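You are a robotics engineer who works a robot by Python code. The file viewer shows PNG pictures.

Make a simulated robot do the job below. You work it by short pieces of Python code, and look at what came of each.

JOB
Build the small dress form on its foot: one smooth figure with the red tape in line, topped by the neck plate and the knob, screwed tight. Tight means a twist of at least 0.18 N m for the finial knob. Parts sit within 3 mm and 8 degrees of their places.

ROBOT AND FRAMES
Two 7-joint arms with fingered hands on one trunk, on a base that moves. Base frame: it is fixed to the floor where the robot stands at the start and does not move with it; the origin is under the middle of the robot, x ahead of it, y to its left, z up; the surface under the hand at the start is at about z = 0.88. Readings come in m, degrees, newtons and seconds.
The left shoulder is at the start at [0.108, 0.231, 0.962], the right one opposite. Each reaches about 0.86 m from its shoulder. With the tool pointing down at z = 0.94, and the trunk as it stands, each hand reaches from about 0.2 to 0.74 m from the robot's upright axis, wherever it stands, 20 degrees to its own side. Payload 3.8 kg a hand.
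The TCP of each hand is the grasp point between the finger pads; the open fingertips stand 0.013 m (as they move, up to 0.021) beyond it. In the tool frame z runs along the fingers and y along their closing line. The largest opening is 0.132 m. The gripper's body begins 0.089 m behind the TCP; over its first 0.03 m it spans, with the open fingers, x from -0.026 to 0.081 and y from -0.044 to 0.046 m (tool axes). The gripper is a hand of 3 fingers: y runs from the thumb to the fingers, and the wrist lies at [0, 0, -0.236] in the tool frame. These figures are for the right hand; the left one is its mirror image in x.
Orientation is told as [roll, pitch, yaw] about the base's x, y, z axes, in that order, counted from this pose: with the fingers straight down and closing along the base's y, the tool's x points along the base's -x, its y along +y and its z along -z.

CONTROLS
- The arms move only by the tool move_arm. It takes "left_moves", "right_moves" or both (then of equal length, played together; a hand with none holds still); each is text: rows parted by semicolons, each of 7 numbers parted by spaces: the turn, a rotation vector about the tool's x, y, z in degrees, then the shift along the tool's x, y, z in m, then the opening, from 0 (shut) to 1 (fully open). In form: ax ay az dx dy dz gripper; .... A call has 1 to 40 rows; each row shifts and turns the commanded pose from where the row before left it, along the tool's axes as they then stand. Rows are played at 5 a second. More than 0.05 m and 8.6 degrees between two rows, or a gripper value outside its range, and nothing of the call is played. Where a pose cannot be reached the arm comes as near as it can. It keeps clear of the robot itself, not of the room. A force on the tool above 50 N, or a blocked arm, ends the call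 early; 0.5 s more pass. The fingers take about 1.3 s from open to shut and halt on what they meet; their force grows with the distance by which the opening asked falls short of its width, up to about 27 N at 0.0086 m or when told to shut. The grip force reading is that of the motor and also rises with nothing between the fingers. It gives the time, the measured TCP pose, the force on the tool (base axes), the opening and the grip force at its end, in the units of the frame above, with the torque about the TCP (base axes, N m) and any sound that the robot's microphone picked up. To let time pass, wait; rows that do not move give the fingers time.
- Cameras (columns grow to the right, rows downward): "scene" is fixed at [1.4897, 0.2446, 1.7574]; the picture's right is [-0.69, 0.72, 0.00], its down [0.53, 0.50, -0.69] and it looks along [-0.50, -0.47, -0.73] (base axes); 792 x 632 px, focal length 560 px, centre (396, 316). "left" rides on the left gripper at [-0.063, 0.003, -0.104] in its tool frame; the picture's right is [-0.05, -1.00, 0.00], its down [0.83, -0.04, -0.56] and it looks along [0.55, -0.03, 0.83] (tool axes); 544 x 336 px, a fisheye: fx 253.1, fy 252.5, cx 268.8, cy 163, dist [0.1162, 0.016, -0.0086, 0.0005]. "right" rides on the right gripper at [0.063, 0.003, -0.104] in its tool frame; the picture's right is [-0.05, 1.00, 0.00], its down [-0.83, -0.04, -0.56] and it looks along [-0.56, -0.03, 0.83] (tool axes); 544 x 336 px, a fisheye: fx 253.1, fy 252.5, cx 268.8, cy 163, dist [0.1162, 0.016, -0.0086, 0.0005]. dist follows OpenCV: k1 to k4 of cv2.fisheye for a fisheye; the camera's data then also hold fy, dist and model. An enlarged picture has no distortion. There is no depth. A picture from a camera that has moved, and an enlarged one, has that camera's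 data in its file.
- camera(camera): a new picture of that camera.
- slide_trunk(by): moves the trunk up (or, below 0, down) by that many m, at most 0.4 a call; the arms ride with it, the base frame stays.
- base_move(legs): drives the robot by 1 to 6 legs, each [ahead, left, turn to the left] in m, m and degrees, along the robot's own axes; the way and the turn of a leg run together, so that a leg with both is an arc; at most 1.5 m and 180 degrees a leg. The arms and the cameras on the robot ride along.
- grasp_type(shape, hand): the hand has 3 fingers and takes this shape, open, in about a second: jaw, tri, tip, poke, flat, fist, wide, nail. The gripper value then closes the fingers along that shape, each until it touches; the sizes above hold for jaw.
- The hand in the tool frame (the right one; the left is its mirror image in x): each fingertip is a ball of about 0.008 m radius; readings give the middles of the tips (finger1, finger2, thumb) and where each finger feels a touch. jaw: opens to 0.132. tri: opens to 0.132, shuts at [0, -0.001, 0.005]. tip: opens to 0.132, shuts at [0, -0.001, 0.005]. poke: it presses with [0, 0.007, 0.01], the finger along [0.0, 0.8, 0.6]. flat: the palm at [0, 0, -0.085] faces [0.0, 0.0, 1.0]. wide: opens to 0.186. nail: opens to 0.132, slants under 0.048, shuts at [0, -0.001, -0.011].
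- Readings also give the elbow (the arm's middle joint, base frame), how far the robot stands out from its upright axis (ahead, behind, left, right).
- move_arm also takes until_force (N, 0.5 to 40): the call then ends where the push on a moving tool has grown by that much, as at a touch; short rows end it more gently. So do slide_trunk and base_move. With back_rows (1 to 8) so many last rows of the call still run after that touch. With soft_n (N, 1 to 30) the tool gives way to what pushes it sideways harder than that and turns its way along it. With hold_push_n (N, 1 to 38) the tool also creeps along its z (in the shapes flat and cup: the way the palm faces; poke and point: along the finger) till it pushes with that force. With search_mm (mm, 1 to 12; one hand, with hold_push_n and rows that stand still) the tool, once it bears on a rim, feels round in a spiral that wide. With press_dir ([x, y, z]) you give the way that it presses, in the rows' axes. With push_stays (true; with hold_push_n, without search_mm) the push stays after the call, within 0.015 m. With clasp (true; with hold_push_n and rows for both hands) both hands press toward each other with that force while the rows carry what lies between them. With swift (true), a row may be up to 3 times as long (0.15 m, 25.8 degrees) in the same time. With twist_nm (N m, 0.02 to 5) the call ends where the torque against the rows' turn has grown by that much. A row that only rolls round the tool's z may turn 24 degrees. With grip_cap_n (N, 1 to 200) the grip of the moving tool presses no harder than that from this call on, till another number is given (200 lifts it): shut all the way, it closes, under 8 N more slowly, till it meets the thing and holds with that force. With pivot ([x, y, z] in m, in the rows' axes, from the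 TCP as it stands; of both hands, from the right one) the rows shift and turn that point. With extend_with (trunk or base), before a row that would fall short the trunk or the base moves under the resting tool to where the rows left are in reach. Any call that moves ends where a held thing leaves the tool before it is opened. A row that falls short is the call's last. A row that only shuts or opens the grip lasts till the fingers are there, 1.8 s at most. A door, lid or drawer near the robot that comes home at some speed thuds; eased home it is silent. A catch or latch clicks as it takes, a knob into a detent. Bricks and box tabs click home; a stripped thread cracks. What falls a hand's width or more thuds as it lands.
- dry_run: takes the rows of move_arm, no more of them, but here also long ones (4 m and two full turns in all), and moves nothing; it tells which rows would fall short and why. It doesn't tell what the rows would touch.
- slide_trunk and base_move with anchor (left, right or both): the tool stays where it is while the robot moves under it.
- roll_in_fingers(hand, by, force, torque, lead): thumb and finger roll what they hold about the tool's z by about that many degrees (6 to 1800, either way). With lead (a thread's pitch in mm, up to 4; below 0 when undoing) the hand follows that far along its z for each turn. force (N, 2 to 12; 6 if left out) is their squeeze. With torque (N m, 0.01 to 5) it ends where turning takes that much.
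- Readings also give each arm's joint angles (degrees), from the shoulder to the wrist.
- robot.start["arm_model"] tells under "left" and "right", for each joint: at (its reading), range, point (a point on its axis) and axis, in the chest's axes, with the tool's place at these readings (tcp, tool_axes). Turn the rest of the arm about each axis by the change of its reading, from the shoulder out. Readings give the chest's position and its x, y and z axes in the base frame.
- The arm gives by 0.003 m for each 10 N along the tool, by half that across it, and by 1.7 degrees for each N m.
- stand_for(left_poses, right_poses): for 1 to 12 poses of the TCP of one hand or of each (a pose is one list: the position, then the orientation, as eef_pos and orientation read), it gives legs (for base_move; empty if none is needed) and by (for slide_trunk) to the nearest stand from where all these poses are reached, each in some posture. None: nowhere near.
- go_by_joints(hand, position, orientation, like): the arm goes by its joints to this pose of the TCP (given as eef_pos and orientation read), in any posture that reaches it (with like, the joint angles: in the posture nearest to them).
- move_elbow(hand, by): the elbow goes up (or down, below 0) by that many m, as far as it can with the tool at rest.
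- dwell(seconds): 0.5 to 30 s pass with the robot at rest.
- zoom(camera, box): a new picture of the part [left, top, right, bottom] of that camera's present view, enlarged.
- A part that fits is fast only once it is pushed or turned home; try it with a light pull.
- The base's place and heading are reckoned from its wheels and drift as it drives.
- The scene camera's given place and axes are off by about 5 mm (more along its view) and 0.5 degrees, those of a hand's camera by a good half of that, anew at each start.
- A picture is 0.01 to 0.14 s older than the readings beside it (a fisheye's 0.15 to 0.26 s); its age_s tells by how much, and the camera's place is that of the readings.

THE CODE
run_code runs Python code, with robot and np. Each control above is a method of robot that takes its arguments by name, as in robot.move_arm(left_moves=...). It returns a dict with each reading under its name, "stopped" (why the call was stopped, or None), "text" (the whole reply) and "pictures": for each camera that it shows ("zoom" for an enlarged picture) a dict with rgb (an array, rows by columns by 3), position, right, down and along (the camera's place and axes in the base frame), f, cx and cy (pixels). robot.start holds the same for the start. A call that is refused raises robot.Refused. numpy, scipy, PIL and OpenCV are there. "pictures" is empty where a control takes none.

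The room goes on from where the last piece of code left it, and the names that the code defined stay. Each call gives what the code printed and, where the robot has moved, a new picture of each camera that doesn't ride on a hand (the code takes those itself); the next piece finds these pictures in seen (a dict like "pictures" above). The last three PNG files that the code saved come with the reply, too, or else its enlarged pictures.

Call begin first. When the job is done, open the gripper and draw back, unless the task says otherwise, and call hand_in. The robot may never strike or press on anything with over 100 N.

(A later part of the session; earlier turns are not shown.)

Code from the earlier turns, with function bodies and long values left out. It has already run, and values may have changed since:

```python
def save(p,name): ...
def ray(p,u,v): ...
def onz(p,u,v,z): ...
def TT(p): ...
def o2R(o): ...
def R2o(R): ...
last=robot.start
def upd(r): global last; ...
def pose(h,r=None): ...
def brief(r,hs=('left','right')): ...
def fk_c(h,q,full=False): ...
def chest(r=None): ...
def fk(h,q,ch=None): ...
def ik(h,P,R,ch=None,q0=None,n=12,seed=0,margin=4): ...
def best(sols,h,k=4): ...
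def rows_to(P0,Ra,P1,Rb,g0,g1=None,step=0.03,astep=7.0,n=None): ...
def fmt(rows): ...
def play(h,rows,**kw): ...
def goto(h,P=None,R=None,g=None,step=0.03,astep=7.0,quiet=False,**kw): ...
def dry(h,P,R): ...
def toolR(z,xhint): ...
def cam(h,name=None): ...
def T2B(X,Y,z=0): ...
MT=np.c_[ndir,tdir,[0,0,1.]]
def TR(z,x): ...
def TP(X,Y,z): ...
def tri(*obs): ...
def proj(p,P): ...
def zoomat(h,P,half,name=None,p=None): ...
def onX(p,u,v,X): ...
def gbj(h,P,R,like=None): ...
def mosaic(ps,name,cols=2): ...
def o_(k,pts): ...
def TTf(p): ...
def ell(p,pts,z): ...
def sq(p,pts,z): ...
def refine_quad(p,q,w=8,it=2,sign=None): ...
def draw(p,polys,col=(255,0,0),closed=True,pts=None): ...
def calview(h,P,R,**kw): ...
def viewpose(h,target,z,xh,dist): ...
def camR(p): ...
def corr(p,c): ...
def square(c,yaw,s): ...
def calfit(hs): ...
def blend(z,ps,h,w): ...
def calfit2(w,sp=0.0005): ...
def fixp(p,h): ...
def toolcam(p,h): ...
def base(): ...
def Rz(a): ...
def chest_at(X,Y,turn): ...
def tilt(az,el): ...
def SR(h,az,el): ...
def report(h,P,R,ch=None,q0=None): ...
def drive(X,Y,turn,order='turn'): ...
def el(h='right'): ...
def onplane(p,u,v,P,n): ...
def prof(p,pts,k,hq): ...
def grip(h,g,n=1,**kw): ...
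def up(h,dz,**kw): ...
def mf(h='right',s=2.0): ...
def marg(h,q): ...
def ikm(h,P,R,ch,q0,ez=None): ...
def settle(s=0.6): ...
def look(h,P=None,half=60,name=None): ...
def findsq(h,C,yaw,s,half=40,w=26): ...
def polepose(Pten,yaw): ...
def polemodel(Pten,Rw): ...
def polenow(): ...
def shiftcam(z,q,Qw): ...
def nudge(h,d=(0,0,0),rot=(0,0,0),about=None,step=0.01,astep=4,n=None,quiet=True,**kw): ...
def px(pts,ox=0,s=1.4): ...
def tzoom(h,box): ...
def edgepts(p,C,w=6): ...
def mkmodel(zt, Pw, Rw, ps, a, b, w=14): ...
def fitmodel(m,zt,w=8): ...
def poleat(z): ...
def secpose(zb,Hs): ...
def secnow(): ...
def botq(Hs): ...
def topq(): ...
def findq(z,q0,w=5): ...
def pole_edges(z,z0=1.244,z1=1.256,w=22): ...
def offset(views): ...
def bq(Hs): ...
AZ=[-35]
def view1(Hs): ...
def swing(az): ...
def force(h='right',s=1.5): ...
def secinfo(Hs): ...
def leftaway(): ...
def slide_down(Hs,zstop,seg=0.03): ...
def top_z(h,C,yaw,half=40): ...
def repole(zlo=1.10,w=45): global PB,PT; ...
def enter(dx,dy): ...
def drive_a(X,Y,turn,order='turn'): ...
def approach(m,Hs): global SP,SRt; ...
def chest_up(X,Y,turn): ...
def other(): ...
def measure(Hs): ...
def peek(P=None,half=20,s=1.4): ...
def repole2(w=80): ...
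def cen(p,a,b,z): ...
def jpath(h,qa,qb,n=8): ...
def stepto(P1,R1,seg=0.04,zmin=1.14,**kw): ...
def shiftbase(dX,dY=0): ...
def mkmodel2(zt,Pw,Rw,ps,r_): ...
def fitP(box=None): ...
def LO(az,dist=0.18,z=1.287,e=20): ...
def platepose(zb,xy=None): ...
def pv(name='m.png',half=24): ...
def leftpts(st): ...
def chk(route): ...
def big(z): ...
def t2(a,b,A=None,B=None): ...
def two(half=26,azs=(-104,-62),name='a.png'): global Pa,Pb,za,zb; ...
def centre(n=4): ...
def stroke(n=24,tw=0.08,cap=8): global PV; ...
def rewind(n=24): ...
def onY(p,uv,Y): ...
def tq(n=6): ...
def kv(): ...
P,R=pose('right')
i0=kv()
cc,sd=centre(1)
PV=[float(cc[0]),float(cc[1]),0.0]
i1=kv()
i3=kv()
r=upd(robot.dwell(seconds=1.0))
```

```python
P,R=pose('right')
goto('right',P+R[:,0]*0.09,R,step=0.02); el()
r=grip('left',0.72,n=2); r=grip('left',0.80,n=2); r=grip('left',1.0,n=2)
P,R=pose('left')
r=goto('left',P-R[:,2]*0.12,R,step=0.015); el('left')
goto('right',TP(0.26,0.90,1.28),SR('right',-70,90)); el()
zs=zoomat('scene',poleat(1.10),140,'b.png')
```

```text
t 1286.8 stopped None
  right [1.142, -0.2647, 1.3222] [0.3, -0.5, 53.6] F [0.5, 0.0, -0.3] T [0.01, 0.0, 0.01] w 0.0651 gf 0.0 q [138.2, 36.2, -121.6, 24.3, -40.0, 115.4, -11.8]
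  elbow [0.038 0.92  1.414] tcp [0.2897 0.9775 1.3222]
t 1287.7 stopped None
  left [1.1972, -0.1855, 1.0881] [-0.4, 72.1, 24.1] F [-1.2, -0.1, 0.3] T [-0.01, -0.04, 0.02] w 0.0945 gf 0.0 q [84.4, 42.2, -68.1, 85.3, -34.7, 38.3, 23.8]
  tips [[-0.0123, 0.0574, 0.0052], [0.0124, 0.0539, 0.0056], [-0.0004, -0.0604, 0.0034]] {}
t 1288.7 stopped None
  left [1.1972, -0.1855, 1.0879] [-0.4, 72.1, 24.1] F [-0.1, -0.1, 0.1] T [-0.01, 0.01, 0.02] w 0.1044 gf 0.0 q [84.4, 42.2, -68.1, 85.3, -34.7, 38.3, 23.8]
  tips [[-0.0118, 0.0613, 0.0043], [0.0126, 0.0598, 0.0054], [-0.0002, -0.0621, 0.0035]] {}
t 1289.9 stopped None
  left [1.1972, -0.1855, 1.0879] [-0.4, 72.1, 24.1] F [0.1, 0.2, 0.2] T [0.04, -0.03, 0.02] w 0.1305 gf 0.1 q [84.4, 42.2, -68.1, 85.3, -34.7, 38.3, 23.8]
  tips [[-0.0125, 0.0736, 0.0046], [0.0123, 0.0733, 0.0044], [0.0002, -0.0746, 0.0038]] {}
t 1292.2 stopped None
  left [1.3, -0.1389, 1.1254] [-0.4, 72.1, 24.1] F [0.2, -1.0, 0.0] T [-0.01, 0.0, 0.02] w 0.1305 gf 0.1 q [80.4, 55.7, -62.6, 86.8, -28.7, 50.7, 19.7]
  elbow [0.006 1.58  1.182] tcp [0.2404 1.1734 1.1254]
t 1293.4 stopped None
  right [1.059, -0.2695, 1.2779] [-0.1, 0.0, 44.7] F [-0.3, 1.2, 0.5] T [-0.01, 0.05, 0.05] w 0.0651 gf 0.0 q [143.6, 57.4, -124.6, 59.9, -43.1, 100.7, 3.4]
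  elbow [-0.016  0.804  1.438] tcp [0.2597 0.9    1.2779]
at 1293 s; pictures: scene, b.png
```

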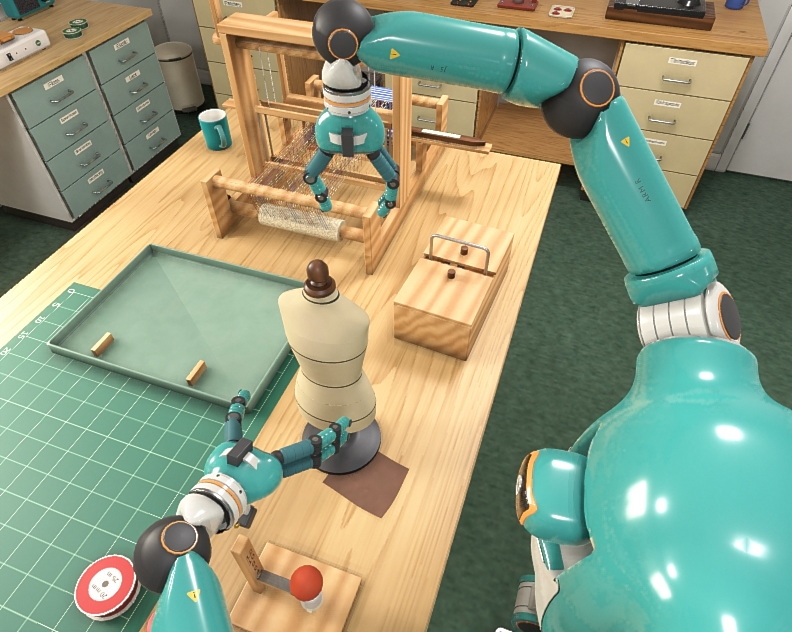

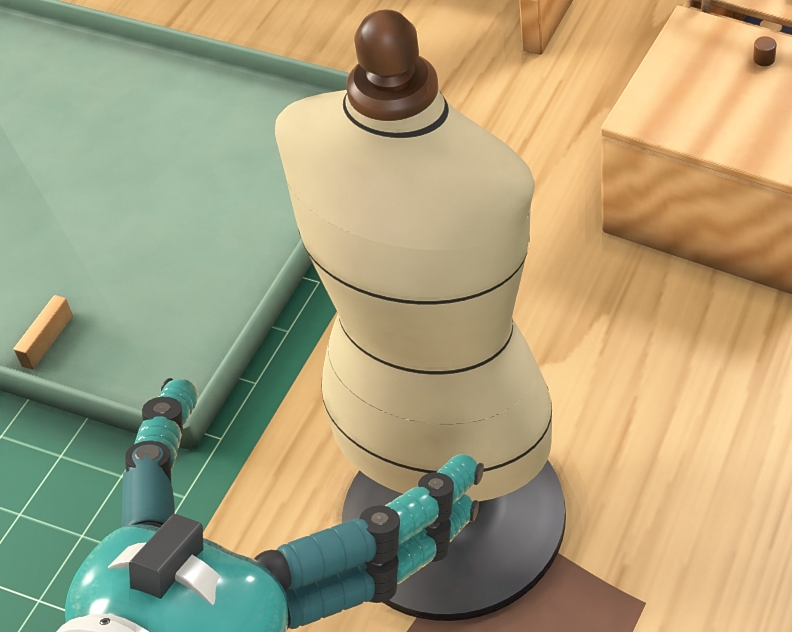

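```python
goto('left',*LO(-90,dist=0.18,z=1.22),quiet=True)
goto('left',*LO(-90),quiet=True); AZ[0]=-90
zt=look('left',poleat(1.272),34)
zf=look('right',poleat(1.22),100)
mosaic([np.rot90(big(zt),2),np.rot90(big(zf),2)],'a.png')
goto('right',TP(0.25,0.85,1.12),SR('right',-88,90),g=1.0); el()
z1_=look('right',poleat(1.05),120)
z2_=look('right',poleat(0.935),45)
mosaic([np.rot90(big(z1_),2),np.rot90(big(z2_),2)],'b.png')
```

```text
t 1297.9 stopped None
  right [1.0098, -0.2821, 1.1226] [0.2, 0.1, 26.3] F [0.0, 0.2, -0.1] T [0.03, 0.06, 0.0] w 0.131 gf 0.0 q [134.0, 71.9, -124.4, 85.5, -54.2, 81.5, 27.5]
  elbow [-0.019  0.725  1.385] tcp [0.2509 0.85   1.1226]
at 1299 s; pictures: scene, a.png, b.png
```

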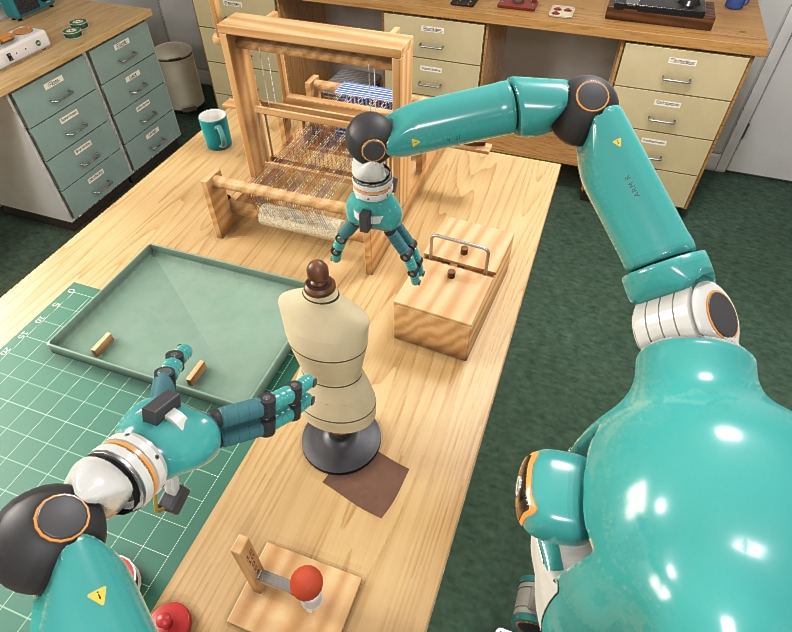

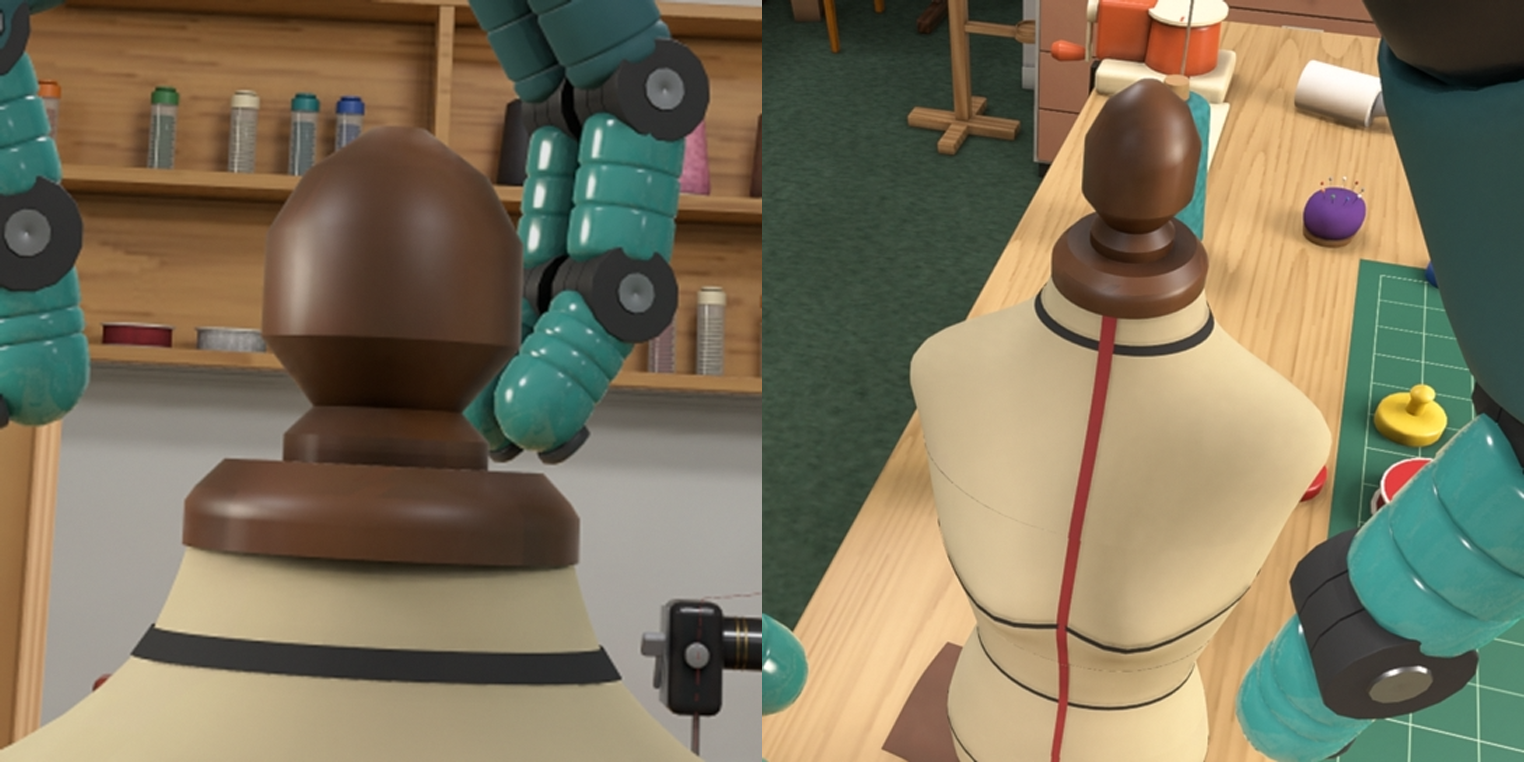

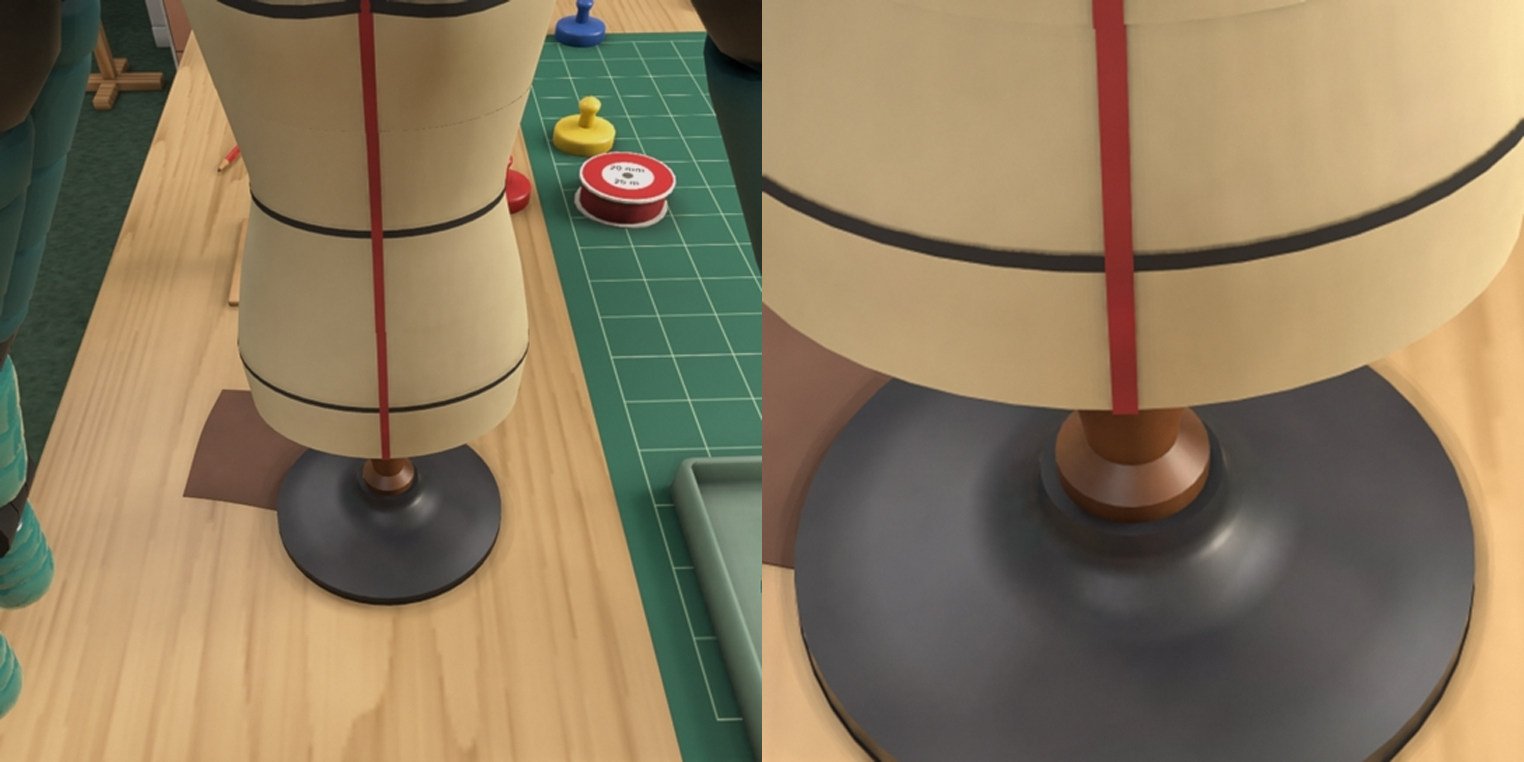

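```python
goto('right',TP(0.22,0.80,1.24),SR('right',-70,90),g=1.0); el()
goto('left',*LO(-80,dist=0.34,z=1.27)); el('left')
shiftbase(-0.15)
upd(robot.dwell(seconds=3))
now=robot.camera(camera='scene')['pictures']['scene']
mosaic([robot.start['pictures']['scene']['rgb'],now['rgb']],'a.png')
zs=zoomat('scene',poleat(1.10),140,'b.png'); print(last['left_grip_width'],last['right_grip_width'])
```

```text
t 1300.0 stopped None
  right [0.9491, -0.2737, 1.2432] [-0.3, -0.3, 44.6] F [0.2, 0.0, 0.1] T [-0.01, 0.01, 0.02] w 0.131 gf 0.1 q [142.1, 77.3, -119.4, 75.7, -55.0, 100.8, 2.7]
  elbow [-0.056  0.71   1.407] tcp [0.2181 0.7982 1.2432]
t 1301.7 stopped None
  left [1.4755, -0.0011, 1.2673] [-0.8, 69.9, 33.4] F [1.0, 1.0, -0.4] T [-0.02, -0.01, 0.0] w 0.1305 gf 0.0 q [80.7, 87.3, -52.8, 88.4, -18.3, 70.3, 26.0]
  elbow [-0.127  1.672  1.262] tcp [0.1875 1.3902 1.2673]
base None [-0.407  1.138  0.   ] 4.1
  elbow [-0.209  0.706  1.406] tcp [0.0691 0.7965 1.2421]
0.1305 0.131
at 1307 s; pictures: scene, a.png, b.png
```

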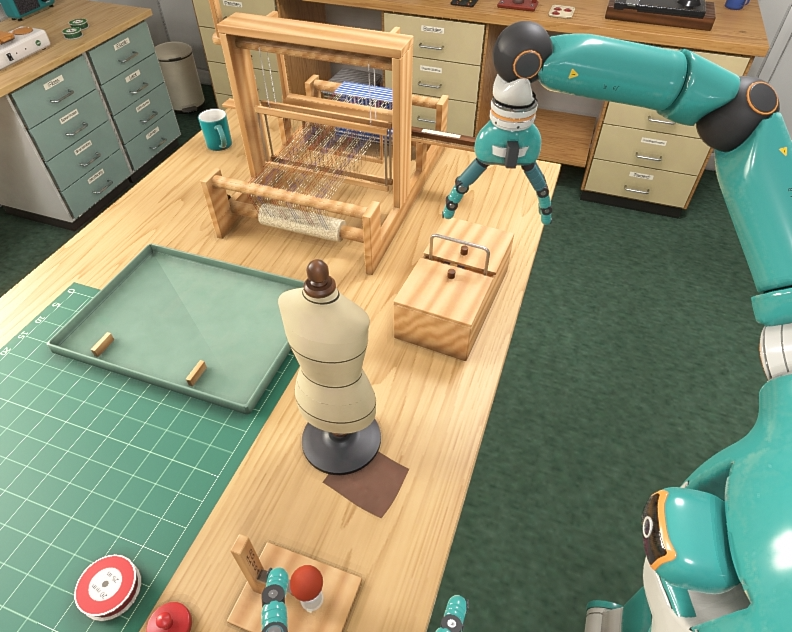

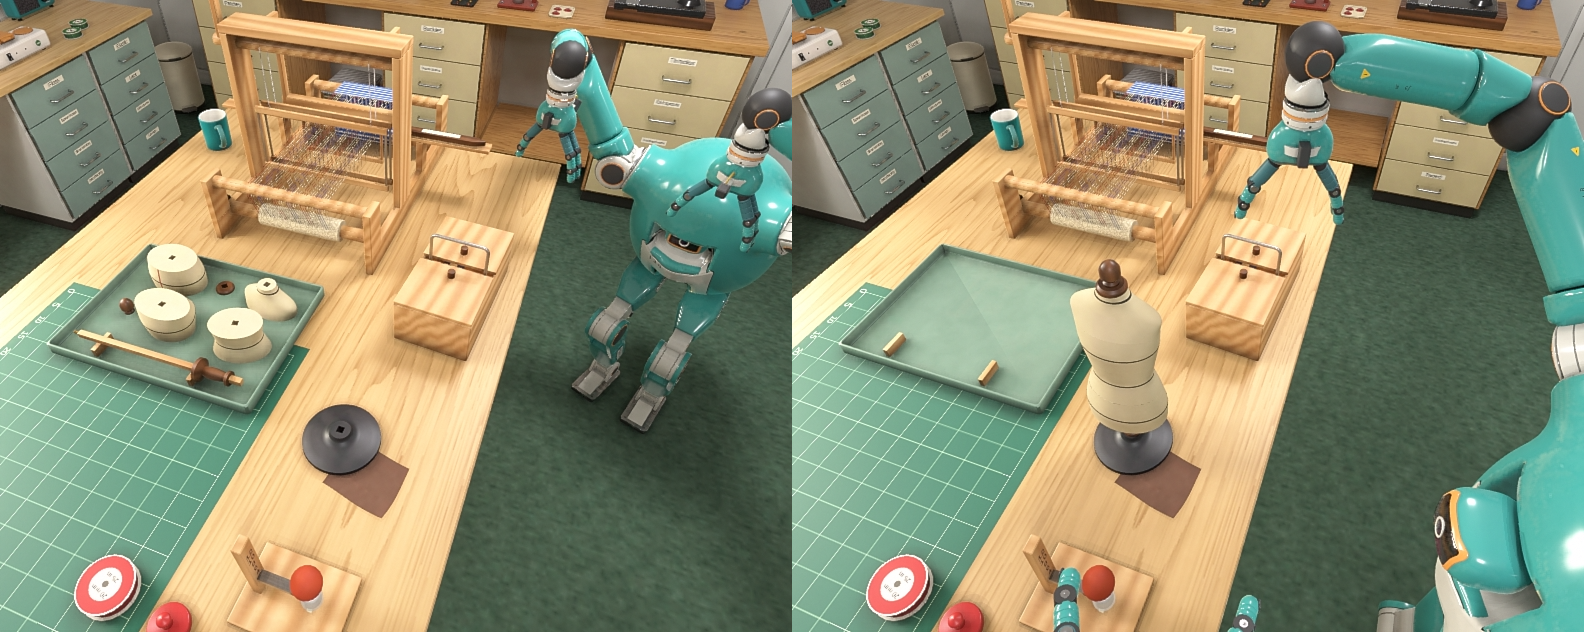

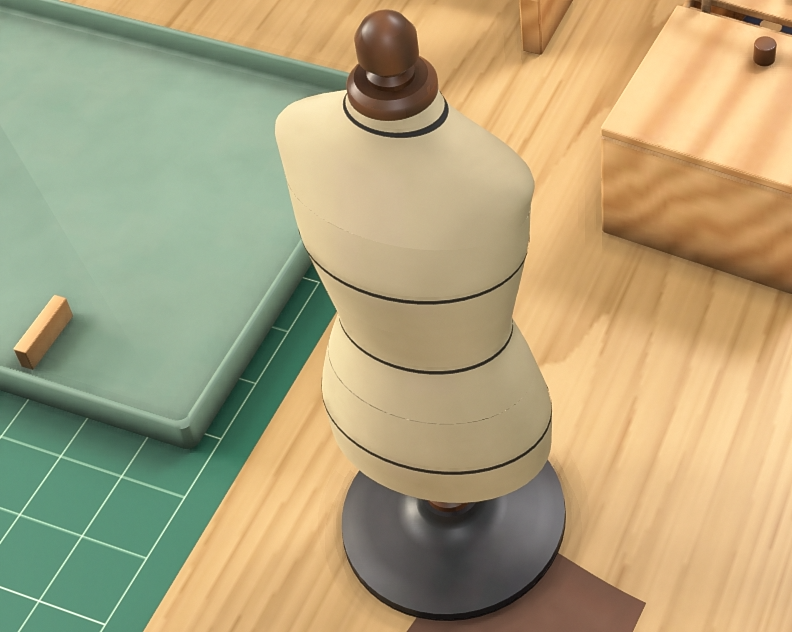

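Request:
hand_in()

```text
Handed in.
```

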